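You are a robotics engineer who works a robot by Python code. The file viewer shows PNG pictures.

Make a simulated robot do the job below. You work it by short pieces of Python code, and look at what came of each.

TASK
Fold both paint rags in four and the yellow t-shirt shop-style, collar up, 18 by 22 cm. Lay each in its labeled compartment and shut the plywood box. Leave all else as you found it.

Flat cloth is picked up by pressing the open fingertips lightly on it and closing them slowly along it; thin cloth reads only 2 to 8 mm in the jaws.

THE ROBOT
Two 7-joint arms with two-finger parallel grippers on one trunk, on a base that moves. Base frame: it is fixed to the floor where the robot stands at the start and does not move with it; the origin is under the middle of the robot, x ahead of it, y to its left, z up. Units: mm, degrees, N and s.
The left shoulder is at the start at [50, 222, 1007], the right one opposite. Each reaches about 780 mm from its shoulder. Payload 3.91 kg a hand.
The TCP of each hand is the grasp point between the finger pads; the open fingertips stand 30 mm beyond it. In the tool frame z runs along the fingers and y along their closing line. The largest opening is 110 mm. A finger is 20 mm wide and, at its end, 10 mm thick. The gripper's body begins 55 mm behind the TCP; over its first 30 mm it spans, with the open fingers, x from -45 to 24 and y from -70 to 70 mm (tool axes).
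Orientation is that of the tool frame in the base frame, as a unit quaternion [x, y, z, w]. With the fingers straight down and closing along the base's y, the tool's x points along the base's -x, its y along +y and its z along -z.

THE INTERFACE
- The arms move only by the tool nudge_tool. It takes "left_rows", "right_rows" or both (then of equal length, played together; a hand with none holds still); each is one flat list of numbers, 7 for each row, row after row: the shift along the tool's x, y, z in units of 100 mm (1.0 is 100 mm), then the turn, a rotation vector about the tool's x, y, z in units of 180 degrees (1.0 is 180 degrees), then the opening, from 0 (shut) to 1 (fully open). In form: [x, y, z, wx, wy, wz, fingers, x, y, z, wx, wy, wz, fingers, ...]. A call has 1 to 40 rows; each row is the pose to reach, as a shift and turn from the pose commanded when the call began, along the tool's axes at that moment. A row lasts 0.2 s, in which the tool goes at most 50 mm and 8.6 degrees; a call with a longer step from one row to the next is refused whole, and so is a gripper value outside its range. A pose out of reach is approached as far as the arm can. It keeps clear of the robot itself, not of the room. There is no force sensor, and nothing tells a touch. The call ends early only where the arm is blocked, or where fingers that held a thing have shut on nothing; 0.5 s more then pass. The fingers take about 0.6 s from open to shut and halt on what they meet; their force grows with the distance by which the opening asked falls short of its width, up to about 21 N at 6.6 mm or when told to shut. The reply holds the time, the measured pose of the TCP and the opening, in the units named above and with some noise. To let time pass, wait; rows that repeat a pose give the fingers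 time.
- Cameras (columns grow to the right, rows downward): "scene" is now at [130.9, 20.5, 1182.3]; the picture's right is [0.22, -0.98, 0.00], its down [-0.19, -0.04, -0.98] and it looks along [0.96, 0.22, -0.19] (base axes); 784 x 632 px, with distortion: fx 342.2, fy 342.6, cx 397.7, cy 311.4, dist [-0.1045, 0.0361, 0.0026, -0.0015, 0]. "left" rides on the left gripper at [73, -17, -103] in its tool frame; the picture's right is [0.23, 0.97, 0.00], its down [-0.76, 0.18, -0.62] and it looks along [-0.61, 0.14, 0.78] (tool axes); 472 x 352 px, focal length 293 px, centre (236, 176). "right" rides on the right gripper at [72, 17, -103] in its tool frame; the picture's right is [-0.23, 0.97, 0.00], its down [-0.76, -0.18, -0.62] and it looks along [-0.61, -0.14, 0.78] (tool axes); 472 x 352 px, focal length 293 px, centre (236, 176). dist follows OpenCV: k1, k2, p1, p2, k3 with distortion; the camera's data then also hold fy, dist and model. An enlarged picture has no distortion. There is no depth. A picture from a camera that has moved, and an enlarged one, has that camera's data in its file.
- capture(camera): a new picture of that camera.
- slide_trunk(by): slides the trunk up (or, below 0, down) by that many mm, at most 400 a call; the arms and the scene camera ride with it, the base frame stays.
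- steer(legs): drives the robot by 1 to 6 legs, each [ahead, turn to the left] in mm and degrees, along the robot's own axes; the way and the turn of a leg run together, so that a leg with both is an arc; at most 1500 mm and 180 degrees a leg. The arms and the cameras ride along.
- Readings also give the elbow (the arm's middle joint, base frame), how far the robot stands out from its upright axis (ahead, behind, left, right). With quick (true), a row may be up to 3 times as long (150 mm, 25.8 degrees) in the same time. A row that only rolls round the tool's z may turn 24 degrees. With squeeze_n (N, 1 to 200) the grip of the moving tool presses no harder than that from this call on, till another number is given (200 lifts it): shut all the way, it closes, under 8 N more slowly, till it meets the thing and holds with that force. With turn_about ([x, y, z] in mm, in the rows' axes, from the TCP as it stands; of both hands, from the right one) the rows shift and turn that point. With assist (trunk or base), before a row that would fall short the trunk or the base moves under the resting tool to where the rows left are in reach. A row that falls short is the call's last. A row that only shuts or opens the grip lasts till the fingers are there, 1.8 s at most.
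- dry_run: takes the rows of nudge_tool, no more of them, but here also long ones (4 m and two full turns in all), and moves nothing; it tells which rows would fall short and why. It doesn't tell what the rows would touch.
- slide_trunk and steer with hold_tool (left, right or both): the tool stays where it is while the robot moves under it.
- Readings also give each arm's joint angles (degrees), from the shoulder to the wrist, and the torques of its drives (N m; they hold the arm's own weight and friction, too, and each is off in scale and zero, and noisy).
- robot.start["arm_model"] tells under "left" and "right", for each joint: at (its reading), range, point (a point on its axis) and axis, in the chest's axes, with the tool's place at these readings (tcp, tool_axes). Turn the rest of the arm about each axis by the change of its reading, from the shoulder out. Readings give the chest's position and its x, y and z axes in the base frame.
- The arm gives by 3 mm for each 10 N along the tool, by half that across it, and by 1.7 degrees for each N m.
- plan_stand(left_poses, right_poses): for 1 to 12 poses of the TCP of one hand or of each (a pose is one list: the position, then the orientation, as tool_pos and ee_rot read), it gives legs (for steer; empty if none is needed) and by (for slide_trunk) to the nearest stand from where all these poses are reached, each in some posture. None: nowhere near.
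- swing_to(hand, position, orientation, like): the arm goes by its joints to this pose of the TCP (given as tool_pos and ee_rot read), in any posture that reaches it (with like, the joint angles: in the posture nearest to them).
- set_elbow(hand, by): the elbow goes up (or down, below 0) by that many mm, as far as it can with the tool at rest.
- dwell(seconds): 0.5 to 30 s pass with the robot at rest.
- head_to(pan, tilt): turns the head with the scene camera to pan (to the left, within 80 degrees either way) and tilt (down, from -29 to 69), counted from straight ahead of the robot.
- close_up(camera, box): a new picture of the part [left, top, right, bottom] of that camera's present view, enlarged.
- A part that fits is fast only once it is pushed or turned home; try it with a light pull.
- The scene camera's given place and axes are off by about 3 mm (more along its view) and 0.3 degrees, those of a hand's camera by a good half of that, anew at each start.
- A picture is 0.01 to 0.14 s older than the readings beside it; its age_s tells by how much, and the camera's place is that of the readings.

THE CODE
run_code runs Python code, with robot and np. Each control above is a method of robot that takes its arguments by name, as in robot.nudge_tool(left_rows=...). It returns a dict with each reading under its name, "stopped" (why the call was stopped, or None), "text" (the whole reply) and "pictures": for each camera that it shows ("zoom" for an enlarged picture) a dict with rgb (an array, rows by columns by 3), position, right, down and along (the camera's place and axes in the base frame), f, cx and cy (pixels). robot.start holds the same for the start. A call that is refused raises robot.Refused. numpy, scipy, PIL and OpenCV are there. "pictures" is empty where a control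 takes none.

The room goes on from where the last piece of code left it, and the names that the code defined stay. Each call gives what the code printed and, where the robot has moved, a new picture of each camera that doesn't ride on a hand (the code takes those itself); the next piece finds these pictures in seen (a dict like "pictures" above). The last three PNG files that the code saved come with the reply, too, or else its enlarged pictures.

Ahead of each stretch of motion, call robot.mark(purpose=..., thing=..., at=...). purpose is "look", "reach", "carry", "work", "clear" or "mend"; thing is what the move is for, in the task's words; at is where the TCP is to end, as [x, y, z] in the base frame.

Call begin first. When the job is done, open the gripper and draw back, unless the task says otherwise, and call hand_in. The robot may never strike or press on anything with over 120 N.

Request:
begin()

```text
The code runs in /workdir/runs/start0.
time_s: 0.0
left_tool_pos: [352.5, 197.1, 1228.1]
left_ee_rot: [-0.001, 1.0, 0.0, 0.0]
left_gripper_width: 110.2
left_joint angles: [166.9, 20.7, -136.7, 66.7, 153.3, -115.2, 29.8]
left_joint torques: [10.34, -1.8, 2.36, -2.53, 0.06, -0.01, -0.03]
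left_elbow: [128.0, 315.0, 1279.0]
right_tool_pos: [308.8, -145.1, 1199.7]
right_ee_rot: [0.0, 1.0, 0.001, -0.001]
right_gripper_width: 110.2
right_joint angles: [157.0, 29.3, -107.1, 81.8, -33.8, 115.2, -123.2]
right_joint torques: [6.82, -2.35, 2.98, -3.26, 0.09, -0.06, -0.02]
right_elbow: [160.0, -351.0, 1252.0]
trunk travel left (down, up): [-249.0, 234.0]
robot x, y, heading: [-0.1, 0.3, 0.1]
stands out: [400.0, 290.0, 390.0, 420.0]
chest position: [-0.0, -0.0, 1006.7]
chest axes: [[1.0, 0.0, 0.0], [0.0, 1.0, 0.0], [0.0, 0.0, 1.0]]
head pan, tilt: [12.7, 11.2]
at 0 s; pictures: scene
```

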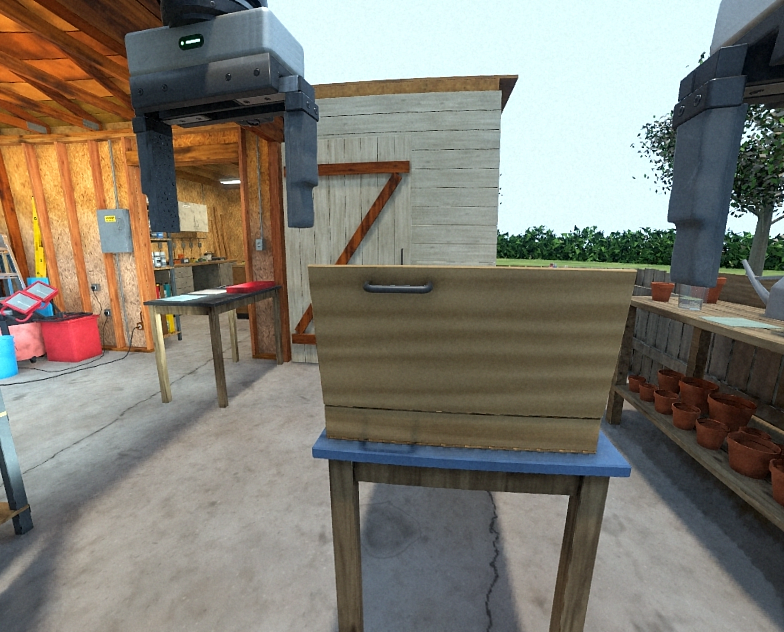

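```python
import json
for k,v in robot.start.items():
    if k not in('pictures','text'): print(k, v)
print({k:(v if k!='rgb' else v.shape) for k,v in robot.start['pictures']['scene'].items()})
from PIL import Image
def save(p,name):
    Image.fromarray(np.asarray(p['rgb']).astype(np.uint8)).save(name)
print([m for m in dir(robot) if not m.startswith('_')])
r=robot.close_up(camera='scene',box=[100,230,320,410])
print(r['text'])
```

```text
stopped None
time_s 0.0
left_tool_pos [352.5, 197.1, 1228.1]
left_ee_rot [-0.001, 1.0, 0.0, 0.0]
left_gripper_width 110.2
left_joint angles [166.9, 20.7, -136.7, 66.7, 153.3, -115.2, 29.8]
left_joint torques [10.34, -1.8, 2.36, -2.53, 0.06, -0.01, -0.03]
left_elbow [128.0, 315.0, 1279.0]
right_tool_pos [308.8, -145.1, 1199.7]
right_ee_rot [0.0, 1.0, 0.001, -0.001]
right_gripper_width 110.2
right_joint angles [157.0, 29.3, -107.1, 81.8, -33.8, 115.2, -123.2]
right_joint torques [6.82, -2.35, 2.98, -3.26, 0.09, -0.06, -0.02]
right_elbow [160.0, -351.0, 1252.0]
trunk travel left (down, up) [-249.0, 234.0]
robot x, y, heading [-0.1, 0.3, 0.1]
stands out [400.0, 290.0, 390.0, 420.0]
chest position [-0.0, -0.0, 1006.7]
chest axes [[1.0, 0.0, 0.0], [0.0, 1.0, 0.0], [0.0, 0.0, 1.0]]
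head pan, tilt [12.7, 11.2]
arm_model {'left': {'at': [166.93, 20.72, -136.74, 66.71, 153.29, -115.18, 29.83], 'range': [[-66.0, 170.0], [-23.0, 147.0], [-147.0, 147.0], [2.0, 144.0], [-164.0, 164.0], [-115.0, 115.0], [-172.0, 172.0]], 'point': [[50.0, 157.8, 0.0], [50.0, 222.2, 0.0], [68.9, 253.8, 81.3], [128.2, 314.7, 272.6], [198.5, 284.9, 328.0], [352.3, 197.0, 411.4], [352.4, 197.1, 356.4]], 'axis': [[0.0, -1.0, 0.0], [-0.9741, 0.0, 0.2261], [-0.2115, -0.3538, -0.9111], [0.6093, 0.6812, -0.406], [-0.7856, 0.4488, -0.4259], [-0.4958, -0.8685, -0.0007], [-0.0008, -0.0004, 1.0]], 'slides': [False, False, False, False, False, False, False], 'tcp': [352.5, 197.1, 221.4], 'tool_axes': [[-1.0, -0.0019, -0.0008], [-0.0019, 1.0, 0.0004], [0.0008, 0.0004, -1.0]]}, 'right': {'at': [157.02, 29.28, -107.12, 81.83, -33.83, 115.18, -123.24], 'range': [[-66.0, 170.0], [-23.0, 147.0], [-147.0, 147.0], [2.0, 144.0], [-164.0, 164.0], [-115.0, 115.0], [-172.0, 172.0]], 'point': [[50.0, -157.8, 0.0], [50.0, -222.2, 0.0], [80.4, -265.9, 71.7], [160.4, -351.1, 245.3], [211.7, -293.5, 299.6], [309.1, -145.5, 383.0], [309.0, -145.4, 328.0]], 'axis': [[0.0, -1.0, 0.0], [0.9206, 0.0, -0.3904], [0.3405, -0.489, 0.803], [-0.8236, 0.2568, 0.5057], [0.4973, 0.7557, 0.4262], [-0.836, 0.5488, 0.0024], [-0.0016, 0.0019, -1.0]], 'slides': [False, False, False, False, False, False, False], 'tcp': [308.8, -145.1, 193.0], 'tool_axes': [[-1.0, 0.0007, 0.0016], [0.0007, 1.0, 0.0019], [-0.0016, 0.0019, -1.0]]}}
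{'position': array([ 130.9,   20.5, 1182.3]), 'right': array([ 0.2194, -0.9756,  0.    ]), 'down': array([-0.1893, -0.0426, -0.981 ]), 'along': array([ 0.9571,  0.2152, -0.1941]), 'f': 342.2, 'cx': 397.7, 'cy': 311.4, 'fy': 342.6, 'dist': array([-0.1045,  0.0361,  0.0026, -0.0015,  0.    ]), 'model': 'radial', 'age_s': 0.119, 'rgb': (632, 784, 3)}
['Refused', 'start']
3.27 times; it has an f, cx and cy of its own
at 0 s; pictures: 002_zoom.png
```

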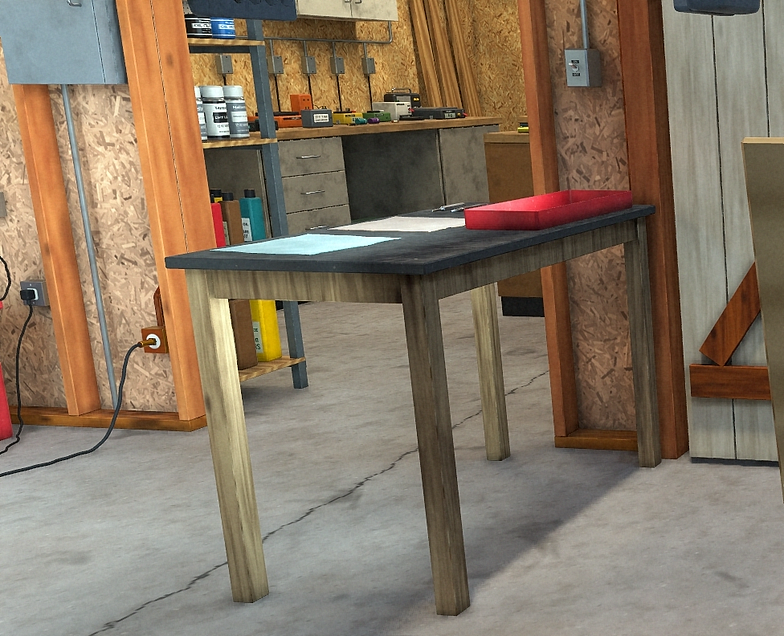

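```python
robot.mark(purpose='look',thing='room: rags, t-shirt and plywood box',at=[352,197,1228])
PIC={}
r=robot.head_to(pan=70,tilt=20); print(r['text']); PIC['l70']=r['pictures']['scene']; save(PIC['l70'],'a.png')
r=robot.head_to(pan=-65,tilt=20); PIC['r65']=r['pictures']['scene']; save(PIC['r65'],'b.png')
```

```text
time_s: 1.7
left_tool_pos: [352.5, 197.1, 1228.1]
left_ee_rot: [-0.001, 1.0, 0.0, 0.0]
left_gripper_width: 110.2
left_joint angles: [166.9, 20.7, -136.7, 66.7, 153.3, -115.2, 29.8]
left_joint torques: [10.22, -1.92, 2.62, -2.74, 0.06, -0.03, 0.0]
left_elbow: [128.0, 315.0, 1279.0]
right_tool_pos: [308.8, -145.1, 1199.7]
right_ee_rot: [0.0, 1.0, 0.001, -0.001]
right_gripper_width: 110.2
right_joint angles: [157.0, 29.3, -107.1, 81.8, -33.8, 115.2, -123.2]
right_joint torques: [6.78, -2.07, 2.98, -3.18, 0.08, -0.03, -0.01]
right_elbow: [160.0, -351.0, 1252.0]
trunk travel left (down, up): [-249.0, 234.0]
robot x, y, heading: [-0.1, 0.3, 0.1]
stands out: [400.0, 290.0, 390.0, 420.0]
chest position: [-0.0, -0.0, 1006.7]
chest axes: [[1.0, 0.0, 0.0], [0.0, 1.0, 0.0], [0.0, 0.0, 1.0]]
head pan, tilt: [70.0, 20.0]
Traceback (most recent call last):
  File "code2", line 4, in <module>
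    r=robot.head_to(pan=70,tilt=20); print(r['text']); PIC['l70']=r['pictures']['scene']; save(PIC['l70'],'a.png')
                                                                  ~~~~~~~~~~~~~^^^^^^^^^
KeyError: 'scene'
at 2 s; pictures: scene
```

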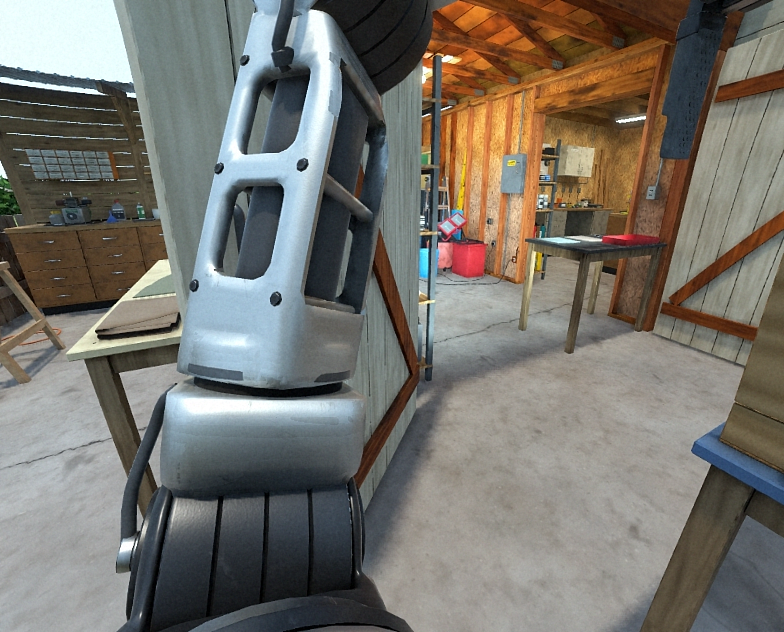

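```python
PIC['l70']=seen['scene']
PIC['start']=robot.start['pictures']['scene']
r=robot.close_up(camera='scene',box=[40,230,220,380]); save(r['pictures']['zoom'],'a.png')
r=robot.close_up(camera='scene',box=[510,200,680,330]); save(r['pictures']['zoom'],'b.png')
r=robot.head_to(pan=-60,tilt=20)
```

```text
at 4 s; pictures: scene, a.png, b.png
```

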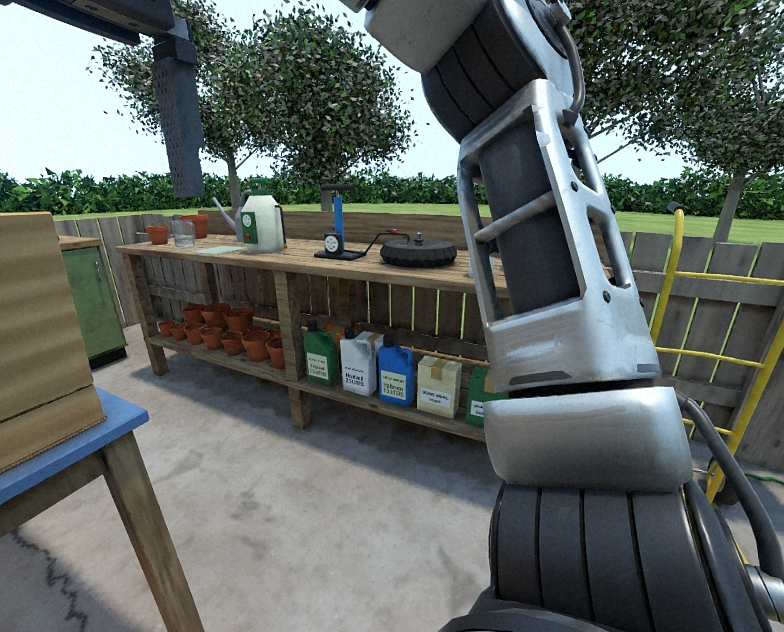

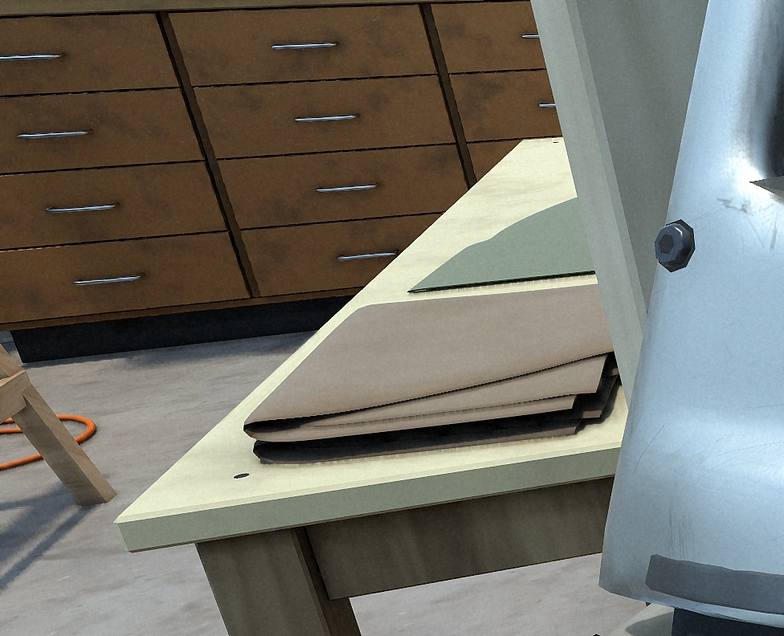

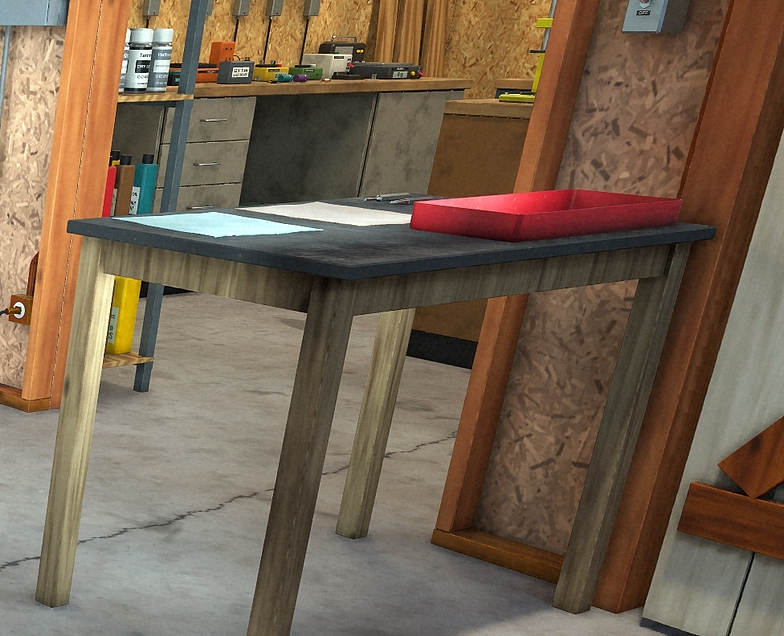

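```python
import cv2
PIC['r60']=seen['scene']
def Kd(p):
    fy=p.get('fy',p['f'])
    K=np.array([[p['f'],0,p['cx']],[0,fy,p['cy']],[0,0,1.]])
    d=np.array(p['dist'],float) if p.get('dist') is not None else np.zeros(5)
    return K,d
def RC(p):
    R=np.array([p['right'],p['down'],p['along']],float)
    u,s,vt=np.linalg.svd(R); return u@vt
def rays(p,uv):
    uv=np.array(uv,float).reshape(-1,1,2); K,d=Kd(p)
    n=cv2.undistortPointsIter(uv,K,d,None,None,(cv2.TERM_CRITERIA_COUNT|cv2.TERM_CRITERIA_EPS,50,1e-9)).reshape(-1,2)
    v=np.c_[n,np.ones(len(n))]@RC(p)
    return v/np.linalg.norm(v,axis=1,keepdims=True)
def onz(p,uv,z):
    v=rays(p,uv); o=np.array(p['position'],float)
    return o+v*((z-o[2])/v[:,2])[:,None]
def proj(p,X):
    X=np.array(X,float).reshape(-1,3); K,d=Kd(p)
    c=(X-np.array(p['position']))@RC(p).T
    uv,_=cv2.projectPoints(c,np.zeros(3),np.zeros(3),K,d)
    return uv.reshape(-1,2)
def tri(obs):
    A=np.zeros((3,3));b=np.zeros(3);L=[]
    for p,uv in obs:
        v=rays(p,[uv])[0];o=np.array(p['position'],float);M=np.eye(3)-np.outer(v,v);A+=M;b+=M@o;L.append((M,o))
    X=np.linalg.solve(A,b)
    return X,[round(float(np.linalg.norm(M@(X-o))),1) for M,o in L]
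def ortho(p,z,x0,x1,y0,y1,s):
    # top view: picture up = +x, picture left = +y ; s mm per px
    xs=np.arange(x1,x0,-s);ys=np.arange(y1,y0,-s)
    Y,X=np.meshgrid(ys,xs)
    P=np.c_[X.ravel(),Y.ravel(),np.full(X.size,z)]
    c=(P-np.array(p['position']))@RC(p).T
    K,d=Kd(p)
    zz=np.maximum(c[:,2],1e-3);a=c[:,0]/zz;b=c[:,1]/zz;r2=a*a+b*b
    f=1+d[0]*r2+d[1]*r2**2+d[4]*r2**3
    u=K[0,0]*(a*f+2*d[2]*a*b+d[3]*(r2+2*a*a))+K[0,2];v=K[1,1]*(b*f+d[2]*(r2+2*b*b)+2*d[3]*a*b)+K[1,2]
    bad=(c[:,2]<=1)|(r2>4);u[bad]=-10;v[bad]=-10
    return cv2.remap(np.asarray(p['rgb']).astype(np.uint8),u.reshape(X.shape).astype(np.float32),v.reshape(X.shape).astype(np.float32),cv2.INTER_CUBIC)
np.set_printoptions(precision=1,suppress=True,linewidth=160)
s=PIC['start']
print('dark table legs',onz(s,[(166,402),(223,406),(235,361),(281,363)],0))
print('wall',onz(s,[(140,352),(255,358),(320,363),(20,535)],0))
l=PIC['l70']
print('l70',onz(l,[(523,330),(569,352),(592,314),(638,331),(415,415),(365,510),(428,380),(655,332),(745,367),(40,318),(150,297)],0))
rr=PIC['r60']
print('bench',onz(rr,[(160,375),(300,428),(125,358),(92,370),(715,505)],0))
for z in (700,750,800,850):
    print(z,onz(s,[(313,448),(632,467),(325,428),(600,430)],z).tolist(), onz(l,[(692,444),(67,351),(158,260)],z).round())
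    print('   dark',onz(s,[(144,302),(213,305),(282,285)],z).round())
```

```text
dark table legs [[2040.7 2298.3    0. ]
 [2103.8 1812.6    0. ]
 [3002.6 2404.9    0. ]
 [3067.2 1898.8    0. ]]
wall [[2988.  3709.5    0. ]
 [3139.  2257.3    0. ]
 [3162.5 1510.1    0. ]
 [ 901.9 1825.9    0. ]]
l70 [[ 2042.9  2274.5     0. ]
 [ 2098.   1795.5     0. ]
 [ 2994.9  2359.7     0. ]
 [ 3036.1  1881.5     0. ]
 [  692.5  1512.5     0. ]
 [  278.6  1024.2     0. ]
 [  911.3  1818.6     0. ]
 [ 3169.   1808.2     0. ]
 [ 3165.9  1129.8     0. ]
 [-2322.3  4196.2     0. ]
 [-1428.6  4597.3     0. ]]
bench [[ 2458.1  -956.7     0. ]
 [ 1242.4 -1069.2     0. ]
 [ 2961.9  -941.      0. ]
 [ 2964.2  -729.3     0. ]
 [ -559.3 -1531.2     0. ]]
700 [[802.7309099545761, 381.9043018208626, 700.0], [874.8559159710314, -353.5138389857718, 700.0], [896.3392695134097, 392.48995279352107, 700.0], [1032.771571056212, -335.388158858652, 700.0]] [[ 804.  364.  700.]
 [-609. 1317.  700.]
 [-772. 2956.  700.]]
   dark [[2458. 2885.  700.]
 [2451. 2113.  700.]
 [3820. 2291.  700.]]
750 [[733.082256631481, 344.43754857383146, 750.0], [797.7300694055087, -314.7398560927828, 750.0], [816.9862455124342, 353.92578601003345, 750.0], [939.2746219523128, -298.49326368358965, 750.0]] [[ 726.  335.  750.]
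 [-536. 1185.  750.]
 [-682. 2649.  750.]]
   dark [[2217. 2588.  750.]
 [2211. 1896.  750.]
 [3437. 2056.  750.]]
800 [[663.4336033083857, 306.97079532680027, 800.0], [720.6042228399862, -275.96587319979386, 800.0], [737.6332215114586, 315.3616192265459, 800.0], [845.7776728484135, -261.5983685085272, 800.0]] [[ 648.  305.  800.]
 [-464. 1054.  800.]
 [-591. 2343.  800.]]
   dark [[1976. 2291.  800.]
 [1970. 1679.  800.]
 [3055. 1821.  800.]]
850 [[593.7849499852906, 269.5040420797691, 850.0], [643.4783762744635, -237.19189030680485, 850.0], [658.2801975104832, 276.7974524430583, 850.0], [752.2807237445144, -224.70347333346479, 850.0]] [[ 569.  276.  850.]
 [-391.  923.  850.]
 [-501. 2036.  850.]]
   dark [[1734. 1994.  850.]
 [1730. 1462.  850.]
 [2672. 1585.  850.]]
at 4 s; pictures: none, as the robot has not moved
```

```python
a=robot.capture(camera='left')['pictures']['left'];b=robot.capture(camera='right')['pictures']['right']
Image.fromarray(np.hstack([a['rgb'],b['rgb']]).astype(np.uint8)).save('a.png')
print(a['position'],a['along'],a['right'])
v=rays(l,[(115,0),(150,180),(180,300),(420,70),(418,400)]);print(v*100, np.degrees(np.arctan2(v[:,1],v[:,0])), l['position'])
robot.mark(purpose='look',thing='floor and the table at the left',at=[352,197,1228])
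r=robot.head_to(pan=45,tilt=35)
```

```text
[ 279.3  179.9 1331.8] [ 0.6  0.1 -0.8] [-0.2  1.  -0. ]
[[-23.9  90.5  35.2]
 [-26.5  96.4   3.2]
 [-24.5  93.5 -25.8]
 [ 38.   88.   28.6]
 [ 33.6  75.2 -56.7]] [104.8 105.4 104.7  66.6  65.9] [  71.9   87.5 1167.9]
at 6 s; pictures: scene, a.png
```

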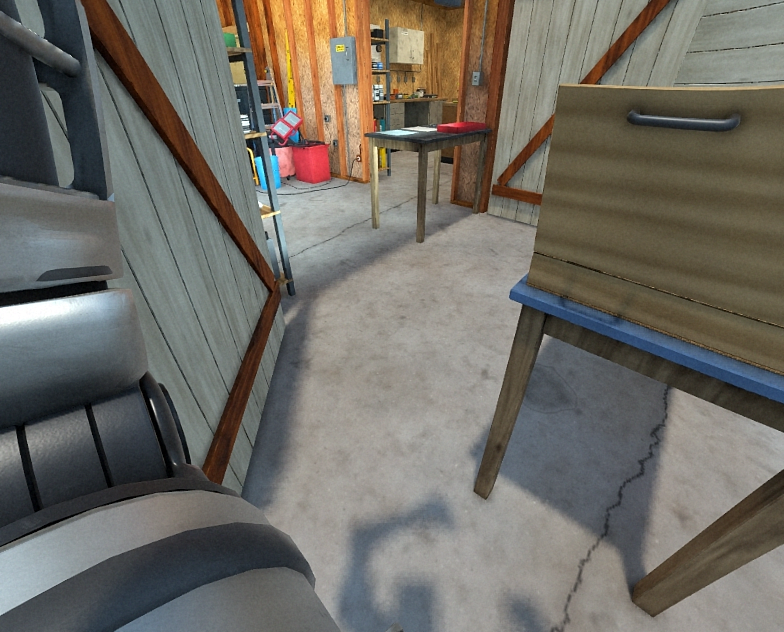

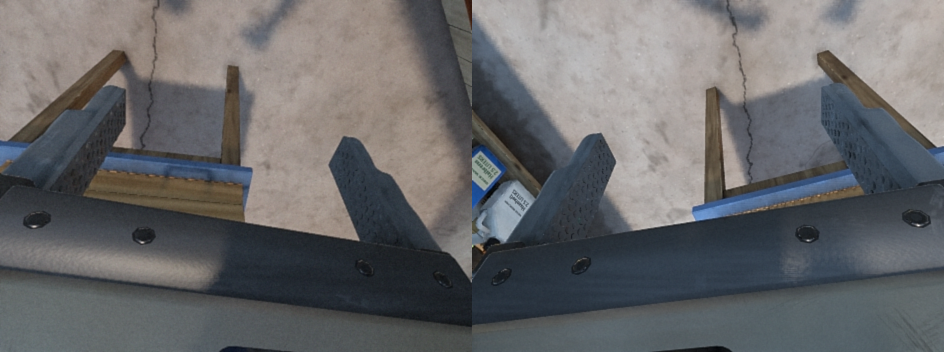

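```python
PIC['l45']=seen['scene'];p=PIC['l45']
print(onz(p,[(284,330),(242,495),(484,498),(645,612),(291,294),(376,228),(420,242)],0))
print(tri([(p,(510,291)),(s,(313,448)),(l,(692,444))]))
print(tri([(p,(560,84)),(s,(308,264))]))
print(tri([(rr,(148,411)),(s,(632,467))]))
print(tri([(rr,(50,212)),(s,(636,268))]))
print(onz(a,[(118,52),(233,66)],0),onz(b,[(712-472,88),(825-472,52)],0))
def grid(img,x1,y1,s,step,x0=None,y0=None):
    img=np.ascontiguousarray(img).copy();H,W=img.shape[:2]
    for x in np.arange(np.ceil((x1-H*s)/step)*step,x1,step):
        r_=int(round((x1-x)/s));cv2.line(img,(0,r_),(8,r_),(255,0,0),1);cv2.putText(img,str(int(x)),(9,r_+4),0,0.35,(255,0,0),1)
        for y in np.arange(np.ceil((y1-W*s)/step)*step,y1,step):
            c=int(round((y1-y)/s));cv2.drawMarker(img,(c,r_),(255,0,0),cv2.MARKER_CROSS,5,1)
    for y in np.arange(np.ceil((y1-W*s)/step)*step,y1,step):
        c=int(round((y1-y)/s));cv2.putText(img,str(int(y)),(c-12,10),0,0.35,(255,0,0),1)
    return img
im=ortho(p,0,-500,3500,-1000,3000,5)
Image.fromarray(grid(im,3500,3000,5,500)).save('a.png')
```

```text
[[ 691.4 1530.6    0. ]
 [ 121.   825.4    0. ]
 [ 694.3  246.4    0. ]
 [ 739.5 -240.3    0. ]
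 [ 911.9 1831.3    0. ]
 [2041.7 2282.2    0. ]
 [2089.6 1792.4    0. ]]
(array([699.7, 325.6, 770.2]), [0.3, 3.4, 3.2])
(array([ 669.2,  298.5, 1148.5]), [0.9, 0.9])
(array([ 739.3, -285.4,  788. ]), [0.1, 0.1])
(array([ 729.5, -238.4, 1148.8]), [1.2, 1.2])
[[ 760.1 -234.3    0. ]
 [ 703.2  266.     0. ]] [[ 745.4 -226.8    0. ]
 [ 700.4  276.     0. ]]
at 6 s; pictures: a.png
```

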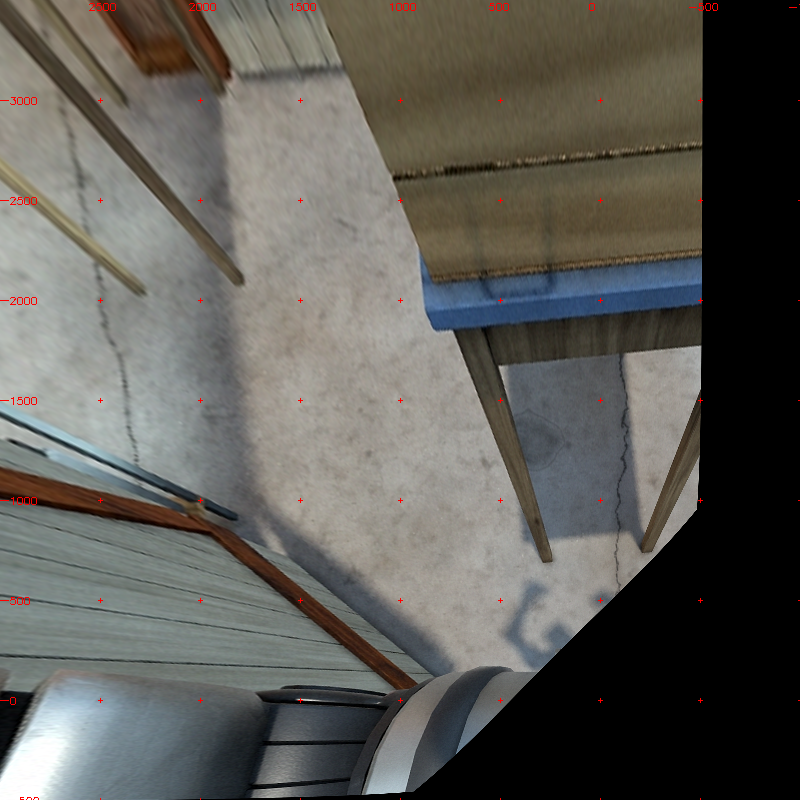

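```python
robot.mark(purpose='look',thing='yellow t-shirt',at=[352,197,1450])
r=robot.slide_trunk(by=225)
def cap(c='scene'):
    return robot.capture(camera=c)['pictures'][c]
def zoom(box,c='scene'):
    return robot.close_up(camera=c,box=[int(v) for v in box])['pictures']['zoom']
PIC['h45']=cap()
save(zoom([350,90,510,220]),'a.png')
robot.head_to(pan=80,tilt=25);PIC['h80']=cap();save(PIC['h80'],'b.png')
r=robot.head_to(pan=-10,tilt=22)
```

```text
at 13 s; pictures: scene, a.png, b.png
```

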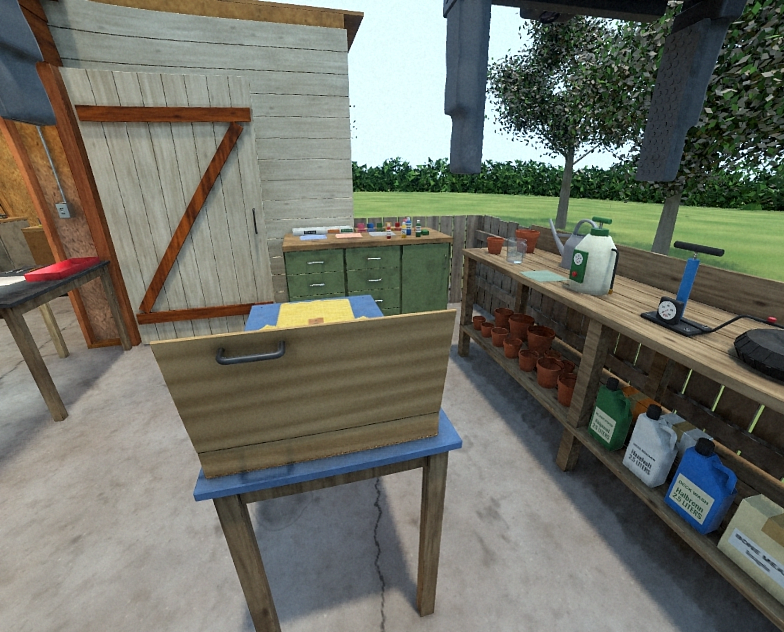

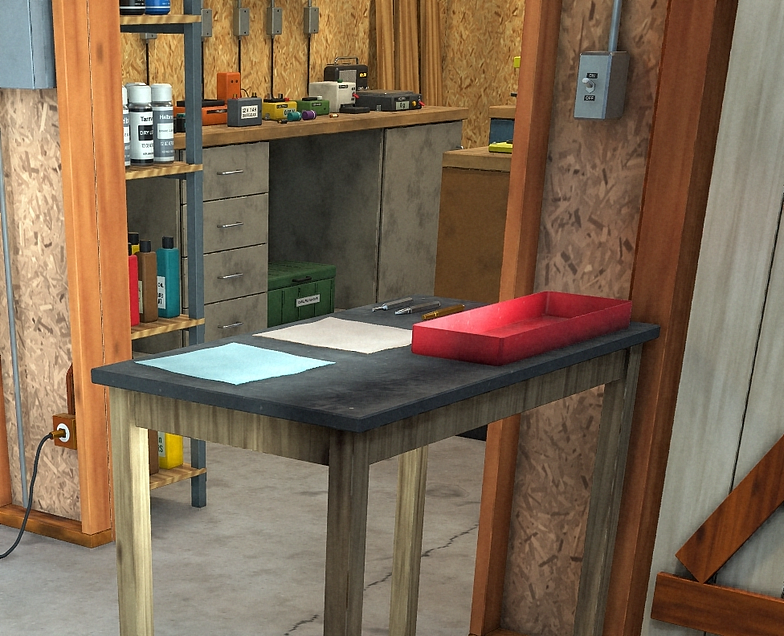

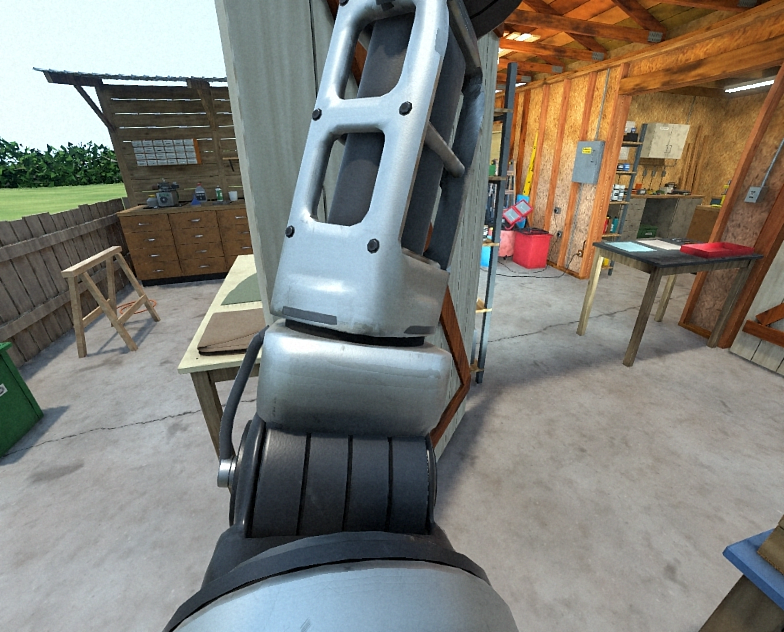

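```python
PIC['h-10']=seen['scene'];q=PIC['h-10']
z=zoom([230,210,450,370]);save(z,'a.png')
print(tri([(q,(195,491)),(p,(510,291)),(s,(313,448)),(l,(692,444))]))
print(tri([(q,(461,441)),(rr,(148,411)),(s,(632,467))]))
print('far corners',onz(q,[(251,305),(371,295)],778))
print('floor',onz(q,[(464,356),(567,470),(425,614),(290,330),(140,343)],0))
print('bench',tri([(q,(462,249)),(rr,(117,247))]))
print('bench edge',onz(q,[(462,249),(600,315),(783,408)],880))
print('lid',tri([(q,(150,343)),(p,(560,84)),(s,(308,264))]),tri([(q,(456,309)),(rr,(50,212)),(s,(636,268))]))
print('handle',tri([(q,(219,358)),(p,(632,118)),(s,(366,287))]),tri([(q,(281,350)),(p,(736,122)),(s,(430,289))]))
```

```text
(array([705.8, 328.2, 766.3]), [0.5, 0.1, 3.5, 3.3])
(array([ 734. , -281.5,  791.3]), [3.2, 2.1, 1.1])
far corners [[1831.9  441.4  778. ]
 [1872.1 -175.7  778. ]]
floor [[ 2452.4  -977.      0. ]
 [ 1220.1 -1094.6     0. ]
 [  746.6  -221.9     0. ]
 [ 3217.8   491.7     0. ]
 [ 3167.1  1853.6     0. ]]
bench (array([2551.3, -936.6,  865.5]), [3.6, 3.6])
bench edge [[ 2480.5  -906.1   880. ]
 [ 1193.2 -1027.1   880. ]
 [  590.  -1062.2   880. ]]
lid (array([ 655.3,  291.9, 1148.7]), [0.4, 1.1, 1.4]) (array([ 709.8, -231.6, 1149.2]), [1.1, 2.1, 2.3])
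handle (array([ 651.1,  188.4, 1114.2]), [0.7, 1.7, 1.1]) (array([ 658. ,   87.2, 1115.7]), [2.8, 2.9, 2.4])
at 13 s; pictures: a.png
```

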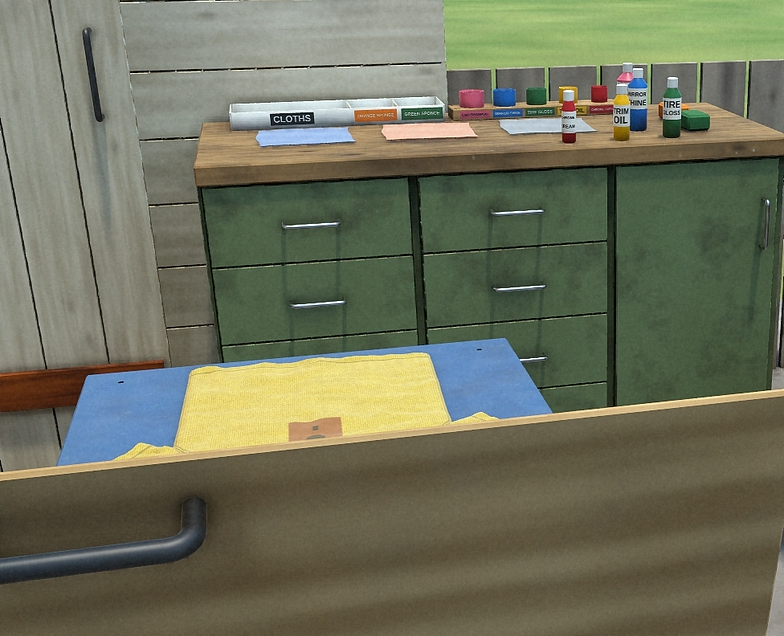

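```python
save(PIC['h45'],'a.png')
robot.mark(purpose='look',thing='floor on the way to the table',at=[352,197,1450])
r=robot.head_to(pan=25,tilt=69);print(r['text'])
```

```text
time_s: 14.5
left_tool_pos: [352.5, 197.2, 1453.3]
left_ee_rot: [-0.001, 1.0, 0.0, 0.001]
left_gripper_width: 110.2
left_joint angles: [167.0, 20.7, -136.8, 66.6, 153.3, -115.2, 29.8]
left_joint torques: [10.3, -2.18, 2.36, -2.73, 0.03, -0.01, -0.03]
left_elbow: [128.0, 314.0, 1504.0]
right_tool_pos: [308.7, -145.3, 1424.8]
right_ee_rot: [0.0, 1.0, 0.001, -0.001]
right_gripper_width: 110.2
right_joint angles: [157.0, 29.3, -107.1, 81.8, -33.8, 115.2, -123.2]
right_joint torques: [6.89, -2.21, 3.04, -3.19, 0.09, -0.06, 0.0]
right_elbow: [160.0, -351.0, 1477.0]
trunk travel left (down, up): [-474.0, 9.0]
robot x, y, heading: [-0.1, 0.3, 0.1]
stands out: [400.0, 290.0, 390.0, 420.0]
chest position: [0.0, -0.0, 1231.6]
chest axes: [[1.0, 0.0, 0.0], [0.0, 1.0, 0.0], [0.0, 0.0, 1.0]]
head pan, tilt: [24.9, 68.8]
at 14 s; pictures: scene, a.png
```

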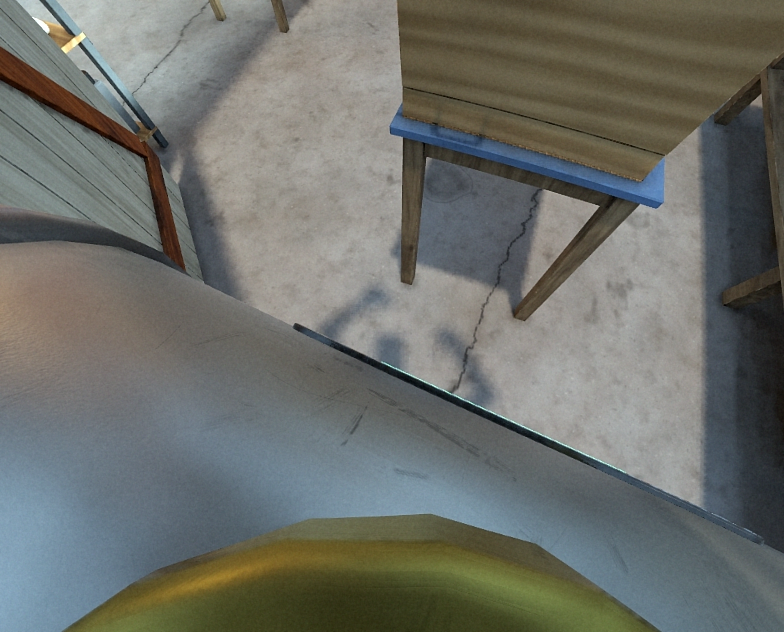

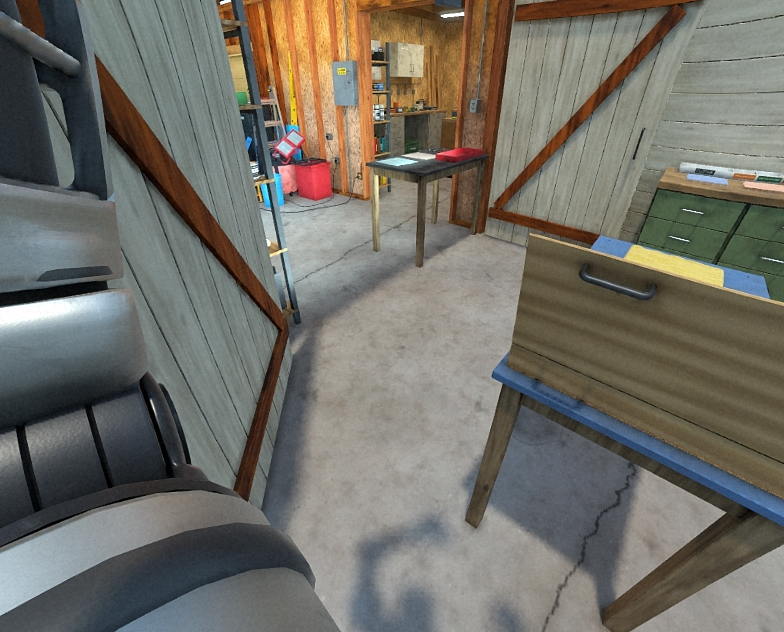

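```python
h=PIC['h45']
# line triangulation: lower edge of the diagonal brace, lower edge of the bottom rail, door foot
def line3(pa,ua,pb,ub):
    vb=rays(pb,ub);n=np.cross(vb[0],vb[1]);ob=np.array(pb['position'])
    va=rays(pa,ua);oa=np.array(pa['position'])
    return np.array([oa+v*((ob-oa)@n)/(v@n) for v in va])
print(tri([(p,(279,288)),(h,(287,330))]))
print(line3(p,[(143,118),(262,280)],h,[(130,160),(268,315)]))
print(line3(p,[(281,345),(243,490)],h,[(290,365),(262,505)]))
from scipy.spatial.transform import Rotation as Rot
from scipy.optimize import least_squares
AM=robot.start['arm_model']
def fk(hand,q,pts=False):
    m=AM[hand];R=np.eye(3);t=np.zeros(3);P=[]
    for i in range(7):
        ax=np.array(m['axis'][i]);ax=ax/np.linalg.norm(ax);pt=np.array(m['point'][i])
        P.append(R@pt+t)
        Ri=Rot.from_rotvec(ax*np.radians(q[i]-m['at'][i])).as_matrix()
        t=R@(pt-Ri@pt)+t;R=R@Ri
    T=np.array(m['tool_axes']).T
    if pts: return R@np.array(m['tcp'])+t,R@T,np.array(P)
    return R@np.array(m['tcp'])+t,R@T
def ik(hand,pos,R,q0,w=0.02):
    m=AM[hand];lo=np.array(m['range'])[:,0]+1;hi=np.array(m['range'])[:,1]-1
    q0=np.clip(q0,lo+.01,hi-.01)
    def f(q):
        p_,R_=fk(hand,q)
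        return np.r_[p_-pos,Rot.from_matrix(R_@R.T).as_rotvec()*300,w*(q-q0)]
    s_=least_squares(f,q0,bounds=(lo,hi))
    return s_.x,np.linalg.norm(s_.fun[:6])
DOWN=np.array([[-1,0,0],[0,1,0],[0,0,-1.]])
rng=np.random.default_rng(0)
for pos in ([350,200,-200],[400,150,-400]):
    print(pos);sol=[]
    for i in range(25):
        m=np.array(AM['left']['range']);q_,e=ik('left',np.array(pos,float),DOWN,rng.uniform(m[:,0],m[:,1]))
        if e<1: sol.append(np.r_[q_,fk('left',q_,True)[2][3]])
    for x in sorted(sol,key=lambda x:x[9]): print(x.round())
```

```text
(array([ 618.4, 1304.3,  393.9]), [3.4, 3.4])
[[ 296.6 1099.9 1087.9]
 [ 619.3 1470.3  367.3]]
[[ 677.7 1593.2 -137.3]
 [ 131.8  851.2  -17.1]]
[350, 200, -200]
[  51.   48.  -46.  126.   75. -114.   65.  222.  433. -123.]
[  51.   48.  -46.  126.   75. -114.   65.  222.  433. -123.]
[  51.   48.  -46.  126.   75. -114.   65.  222.  433. -123.]
[  51.   48.  -46.  126.   75. -114.   65.  222.  433. -123.]
[  51.   48.  -47.  126.   75. -114.   65.  222.  433. -123.]
[  65.   54.  -64.  126.  -98.  103. -112.  225.  453.  -70.]
[  70.   55.  -70.  126.  -97.  100. -112.  226.  457.  -56.]
[ 115.   53. -121.  126.  -84.   73. -112.  230.  449.   73.]
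[ -58.  130.   50.  126.  -81.   67. -113.  230.  439.   99.]
[-41. 146.  28. 126. 113. -47.  61. 228. 381. 179.]
[400, 150, -400]
[  10.  -22.    6.   98.  -24. -105.   -9.  120.  113. -269.]
[  10.  -22.    6.   98.  156.  105.  171.  120.  113. -269.]
[  33.   31.  -54.   98.   44.  -94.   50.  203.  361. -215.]
[  45.   36.  -71.   98. -126.   85. -123.  232.  382. -174.]
[  63.   38.  -95.   98.   65.  -72.   65.  269.  389. -115.]
[  74.   36. -110.   98.   71.  -64.   69.  290.  381.  -77.]
[  83.   32. -123.   98.   77.  -55.   72.  308.  366.  -41.]
[  91.   27. -135.   98.  -96.   46. -106.  323.  342.   -9.]
[  92.   26. -136.   98.   85.  -45.   74.  325.  338.   -5.]
[  96.   21. -143.   98.   90.  -39.   74.  332.  317.   15.]
at 14 s; pictures: none, as the robot has not moved
```

```python
qL=np.array(r['left_joint angles']);qR=np.array(r['right_joint angles'])
for pos in ([352,120,221],[420,120,200],[450,120,150],[450,150,150],[480,150,100],[420,100,100]):
    q_,e=ik('left',np.array(pos,float),DOWN,qL);print(pos,q_.round(),round(e,1),fk('left',q_,True)[2][3])
d=robot.dry_run(left_rows=[-0.7,-0.8,0.2,0,0,0,1]);print(d)
```

```text
[352, 120, 221] [ 165.   11. -133.   63.  160. -113.   36.] 0.0 [140.2 266.8 280.8]
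[420, 120, 200] [ 154.    7. -135.   50.  155. -113.   30.] 0.0 [192.9 243.1 261. ]
[450, 120, 150] [ 150.    8. -136.   56.  153. -104.   31.] 0.0 [209.  251.6 250.7]
[450, 150, 150] [ 151.   12. -137.   59.  152. -105.   28.] 0.0 [203.7 271.4 250.9]
[480, 150, 100] [ 146.   13. -139.   62.  150.  -97.   28.] 0.0 [224.8 273.8 236.1]
[420, 100, 100] [ 155.   12. -136.   76.  155.  -92.   38.] 0.0 [188.1 269.4 260.2]
{'stopped': None, 'text': 'every row is in reach', 'every row is in reach': '', 'pictures': {}}
at 14 s; pictures: scene
```

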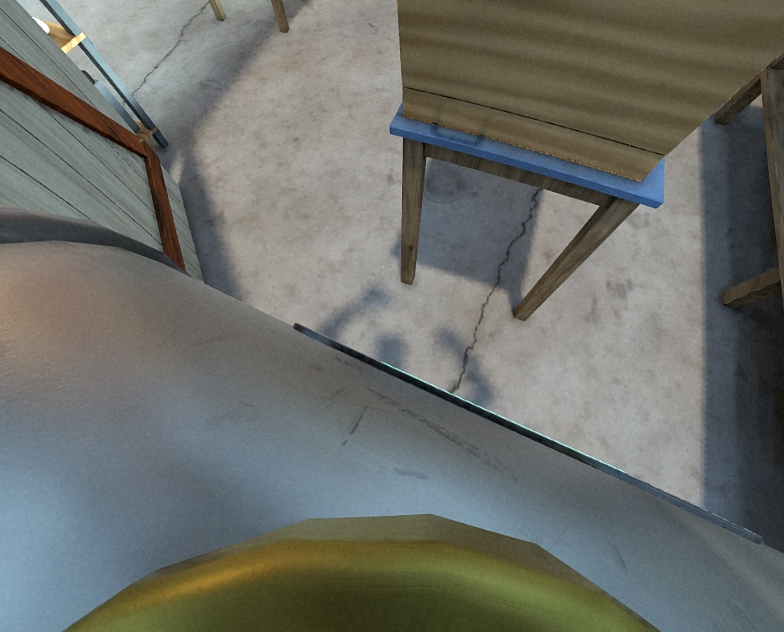

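```python
ST={'r':r}; CMD={}; GR={'left':1.0,'right':1.0}
def meas(hand,r=None):
    r=r or ST['r'];return np.array(r[hand+'_tool_pos'],float),Rot.from_quat(r[hand+'_ee_rot'])
def sync(r=None,hands=('left','right')):
    if r is not None: ST['r']=r
    for h_ in hands: CMD[h_]=meas(h_)
sync()
def brief(r=None):
    r=r or ST['r']
    print('t',r['time_s'],'stopped',r['stopped'],'base',r['robot x, y, heading'],'chest z',r['chest position'][2],'out',r['stands out'])
    for h_ in('left','right'):
        P,R=meas(h_,r);M=R.as_matrix()
        print(' ',h_,P,'err',P-CMD[h_][0],'z',np.round(M[:,2],2).tolist(),'y',np.round(M[:,1],2).tolist(),'w',r[h_+'_gripper_width'],'q',np.round(r[h_+'_joint angles']).tolist(),'el',r[h_+'_elbow'])
def rows_of(hand,poses):
    P0,R0=CMD[hand];out=[]
    for P,R,g in poses:
        out+=list(R0.inv().apply(P-P0)/100)+list((R0.inv()*R).as_rotvec()/np.pi)+[float(np.clip(g,0,1))]
    return [float(v) for v in out]
def play(left=None,right=None,**kw):
    tr={h_:list(v) for h_,v in(('left',left),('right',right)) if v}
    n=max(len(v) for v in tr.values())
    for v in tr.values(): v+= [v[-1]]*(n-len(v))
    k=int(np.ceil(n/40));sz=int(np.ceil(n/k))
    for i in range(0,n,sz):
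        r=robot.nudge_tool(**{h_+'_rows':rows_of(h_,v[i:i+sz]) for h_,v in tr.items()},**kw);ST['r']=r
        for h_,v in tr.items():
            e=v[i:i+sz][-1];CMD[h_]=(np.array(e[0]),e[1]);GR[h_]=e[2]
        if r['stopped'] or 'short' in r['text']:
            print('!!',r['stopped'],[ln for ln in r['text'].split('\n') if 'short' in ln or ':' not in ln]);sync(r,tr.keys());return False
    return True
def dry(left=None,right=None):
    tr={h_:list(v) for h_,v in(('left',left),('right',right)) if v}
    n=max(len(v) for v in tr.values())
    for v in tr.values(): v+= [v[-1]]*(n-len(v))
    idx=np.unique(np.linspace(0,n-1,min(n,40)).round().astype(int))
    return robot.dry_run(**{h_+'_rows':rows_of(h_,[v[i] for i in idx]) for h_,v in tr.items()})['text']
from scipy.spatial.transform import Slerp
from scipy.ndimage import gaussian_filter1d
def traj(start,wps,v=40,w=7.5,n=None,smooth=0,ease=True):
    # start=(P,R,g); wps list of (P,R|None,g|None); corners rounded by 'smooth' mm
    W=[(np.array(start[0],float),start[1],start[2])]
    for x in wps:
        x=list(x)+[None]*(3-len(x))
        W.append((np.array(x[0],float),x[1] if x[1] is not None else W[-1][1],x[2] if x[2] is not None else W[-1][2]))
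    c=[0]
    for a_,b_ in zip(W,W[1:]):
        c.append(c[-1]+max(np.linalg.norm(b_[0]-a_[0])/v,np.degrees((a_[1].inv()*b_[1]).magnitude())/w,1e-3))
    c=np.array(c);u=np.linspace(0,c[-1],600)
    P=np.stack([np.interp(u,c,[x[0][k] for x in W]) for k in range(3)],1)
    if smooth>0:
        sg=min(smooth/v/(u[1]-u[0]),120);m=int(4*sg)+1
        E=np.r_[2*P[0]-P[m:0:-1],P,2*P[-1]-P[-2:-m-2:-1]]
        P=gaussian_filter1d(E,sg,axis=0)[m:-m]
    S=Slerp(c,Rot.concatenate([x[1] for x in W]))
    N=n or max(1,int(np.ceil(c[-1]+(1.2 if ease and c[-1]>1.5 else 0))))
    if ease and N>2:
        sp=np.ones(N);sp[0]=0.5;sp[-1]=0.4;t=np.cumsum(sp)/sp.sum()*c[-1]
    else: t=np.arange(1,N+1)/N*c[-1]
    t=np.minimum(t,c[-1])
    return [(np.array([np.interp(x,u,P[:,k]) for k in range(3)]),S(x),float(np.interp(x,c,[y[2] for y in W]))) for x in t]
def cur(hand): return (CMD[hand][0],CMD[hand][1],GR[hand])
def go(hand,wps,**kw): return play(**{hand:traj(cur(hand),wps,**kw)})
def steer(legs,**kw):
    r=robot.steer(legs=[[float(a_),float(b_)] for a_,b_ in legs],**kw);sync(r);brief();return r
def head(pan,tilt):
    ST['r']=robot.head_to(pan=float(pan),tilt=float(tilt))
robot.mark(purpose='reach',thing='yellow t-shirt (drive to the table side)',at=[420,115,1432])
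go('left',[([420,115,1432],)]);brief()
steer([[0,48]])
head(0,35)
```

```text
t 15.7 stopped None base [-0.1, 0.3, 0.1] chest z 1231.8 out [470.0, 290.0, 330.0, 420.0]
  left [ 419.6  115.  1431.3] err [-0.4  0.  -0.7] z [-0.0, 0.0, -1.0] y [-0.0, 1.0, 0.0] w 110.2 q [150.0, 9.0, -124.0, 50.0, 147.0, -115.0, 35.0] el [207.0, 253.0, 1484.0]
  right [ 308.5 -145.2 1424.8] err [-0.2  0.1  0. ] z [-0.0, 0.0, -1.0] y [0.0, 1.0, 0.0] w 110.2 q [157.0, 29.0, -107.0, 82.0, -34.0, 115.0, -123.0] el [160.0, -351.0, 1477.0]
t 18.4 stopped None base [-1.8, -2.2, 48.6] chest z 1231.8 out [470.0, 290.0, 330.0, 420.0]
  left [ 191.7  390.3 1431.6] err [0. 0. 0.] z [-0.0, 0.0, -1.0] y [-0.75, 0.66, 0.0] w 110.2 q [150.0, 9.0, -124.0, 50.0, 147.0, -115.0, 36.0] el [-53.0, 322.0, 1484.0]
  right [ 313.1  135.8 1424.6] err [0. 0. 0.] z [-0.0, -0.0, -1.0] y [-0.75, 0.66, 0.0] w 110.2 q [157.0, 29.0, -107.0, 82.0, -34.0, 115.0, -123.0] el [370.0, -111.0, 1477.0]
at 20 s; pictures: scene
```

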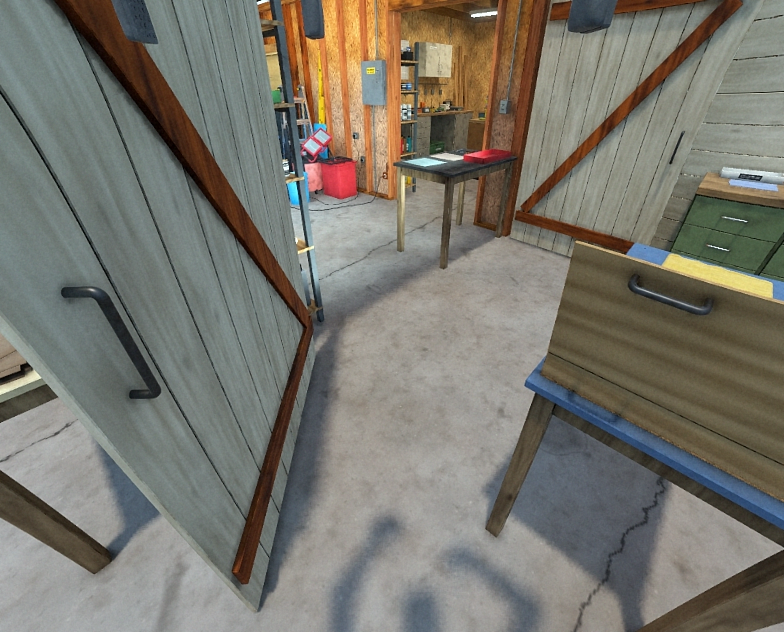

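```python
g=seen['scene'];PIC['gap']=g
def tob(X,r=None):
    r=r or ST['r'];x,y,hd=r['robot x, y, heading'];return Rot.from_euler('z',-hd,degrees=True).apply(np.array(X,float)-[x,y,0])
F=onz(g,[(258,612),(315,358),(497,537)],0);print(F,tob(F))
F=onz(g,[(258,612),(315,358)],20);print(tob(F))
for uv in [(66,292),(132,395),(100,293),(157,393)]:
    v_=rays(g,[uv])[0];o=np.array(g['position']);vb=tob(o+v_)-tob(o);ob=tob(o)
    print(uv,[ (ob+vb*(yy-ob[1])/vb[1]).round() for yy in (450,400)])
print(tob(onz(g,[(526,380)],778)),tob([655,292,1149]))
print(tri([(g,(575,241)),(h,(529,233)),(q,(150,343))]))
```

```text
[[ -58.5  606.4    0. ]
 [ 695.4 1527.1    0. ]
 [ 697.2  237.7    0. ]] [[ 419.8  444.3    0. ]
 [1609.   485.5    0. ]
 [ 641.6 -366.7    0. ]]
[[ 415.6  437.8   20. ]
 [1587.4  478.5   20. ]]
(66, 292) [array([ 502.,  450., 1143.]), array([ 460.,  400., 1168.])]
(132, 395) [array([500., 450., 939.]), array([459., 400., 987.])]
(100, 293) [array([ 546.,  450., 1114.]), array([ 500.,  400., 1142.])]
(157, 393) [array([544., 450., 895.]), array([498., 400., 947.])]
[[ 691.4 -305.   778. ]] [ 654.5 -299.3 1149. ]
(array([ 662.2,  295.7, 1144.8]), [0.8, 0.5, 0.4])
at 20 s; pictures: none, as the robot has not moved
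```

```python
robot.mark(purpose='reach',thing='yellow t-shirt and paint rags (drive to the table side)',at=[1370,425,1432])
steer([[750,4],[830,-67.4],[0,-69]])
head(0,48)
```

```text
t 31.1 stopped None base [1207.6, 830.5, -83.8] chest z 1231.8 out [470.0, 290.0, 330.0, 420.0]
  left [1367.5  425.6 1431.5] err [0. 0. 0.] z [0.0, -0.0, -1.0] y [0.99, 0.11, -0.0] w 110.2 q [150.0, 9.0, -124.0, 50.0, 147.0, -115.0, 36.0] el [1483.0, 652.0, 1483.0]
  right [1097.7  508.  1424.7] err [0. 0. 0.] z [0.0, 0.0, -1.0] y [0.99, 0.11, 0.0] w 110.2 q [157.0, 29.0, -107.0, 82.0, -34.0, 115.0, -123.0] el [877.0, 633.0, 1477.0]
at 32 s; pictures: scene
```

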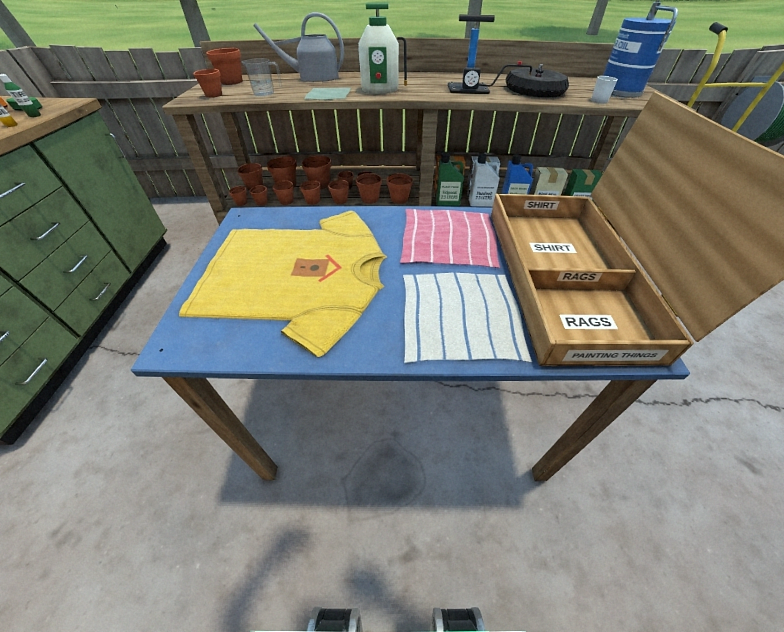

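```python
V0=seen['scene'];PIC['V0']=V0
Z1=zoom([160,190,400,380]);Z2=zoom([380,190,620,380]);Z3=zoom([470,80,784,390])
save(Z1,'a.png');save(Z2,'b.png');save(Z3,'c.png')
print(V0['position'])
print(tri([(V0,(690,372)),(g,(526,380)),(h,(492,373))]))
print(tri([(V0,(132,369)),(q,(251,305))]))
print(tri([(V0,(232,208)),(q,(371,295))]))
print(tri([(V0,(657,92)),(q,(456,309)),(s,(636,268))]))
```

```text
[1221.8  712.5 1350.2]
(array([669.6, 310.2, 789.5]), [2.0, 1.9, 2.7])
(array([1778.7,  426.1,  798.5]), [1.5, 1.5])
(array([1845.1, -173.6,  788.6]), [1.1, 1.1])
(array([ 708. , -229.6, 1148.8]), [2.6, 0.8, 2.3])
at 32 s; pictures: a.png, b.png, c.png
```

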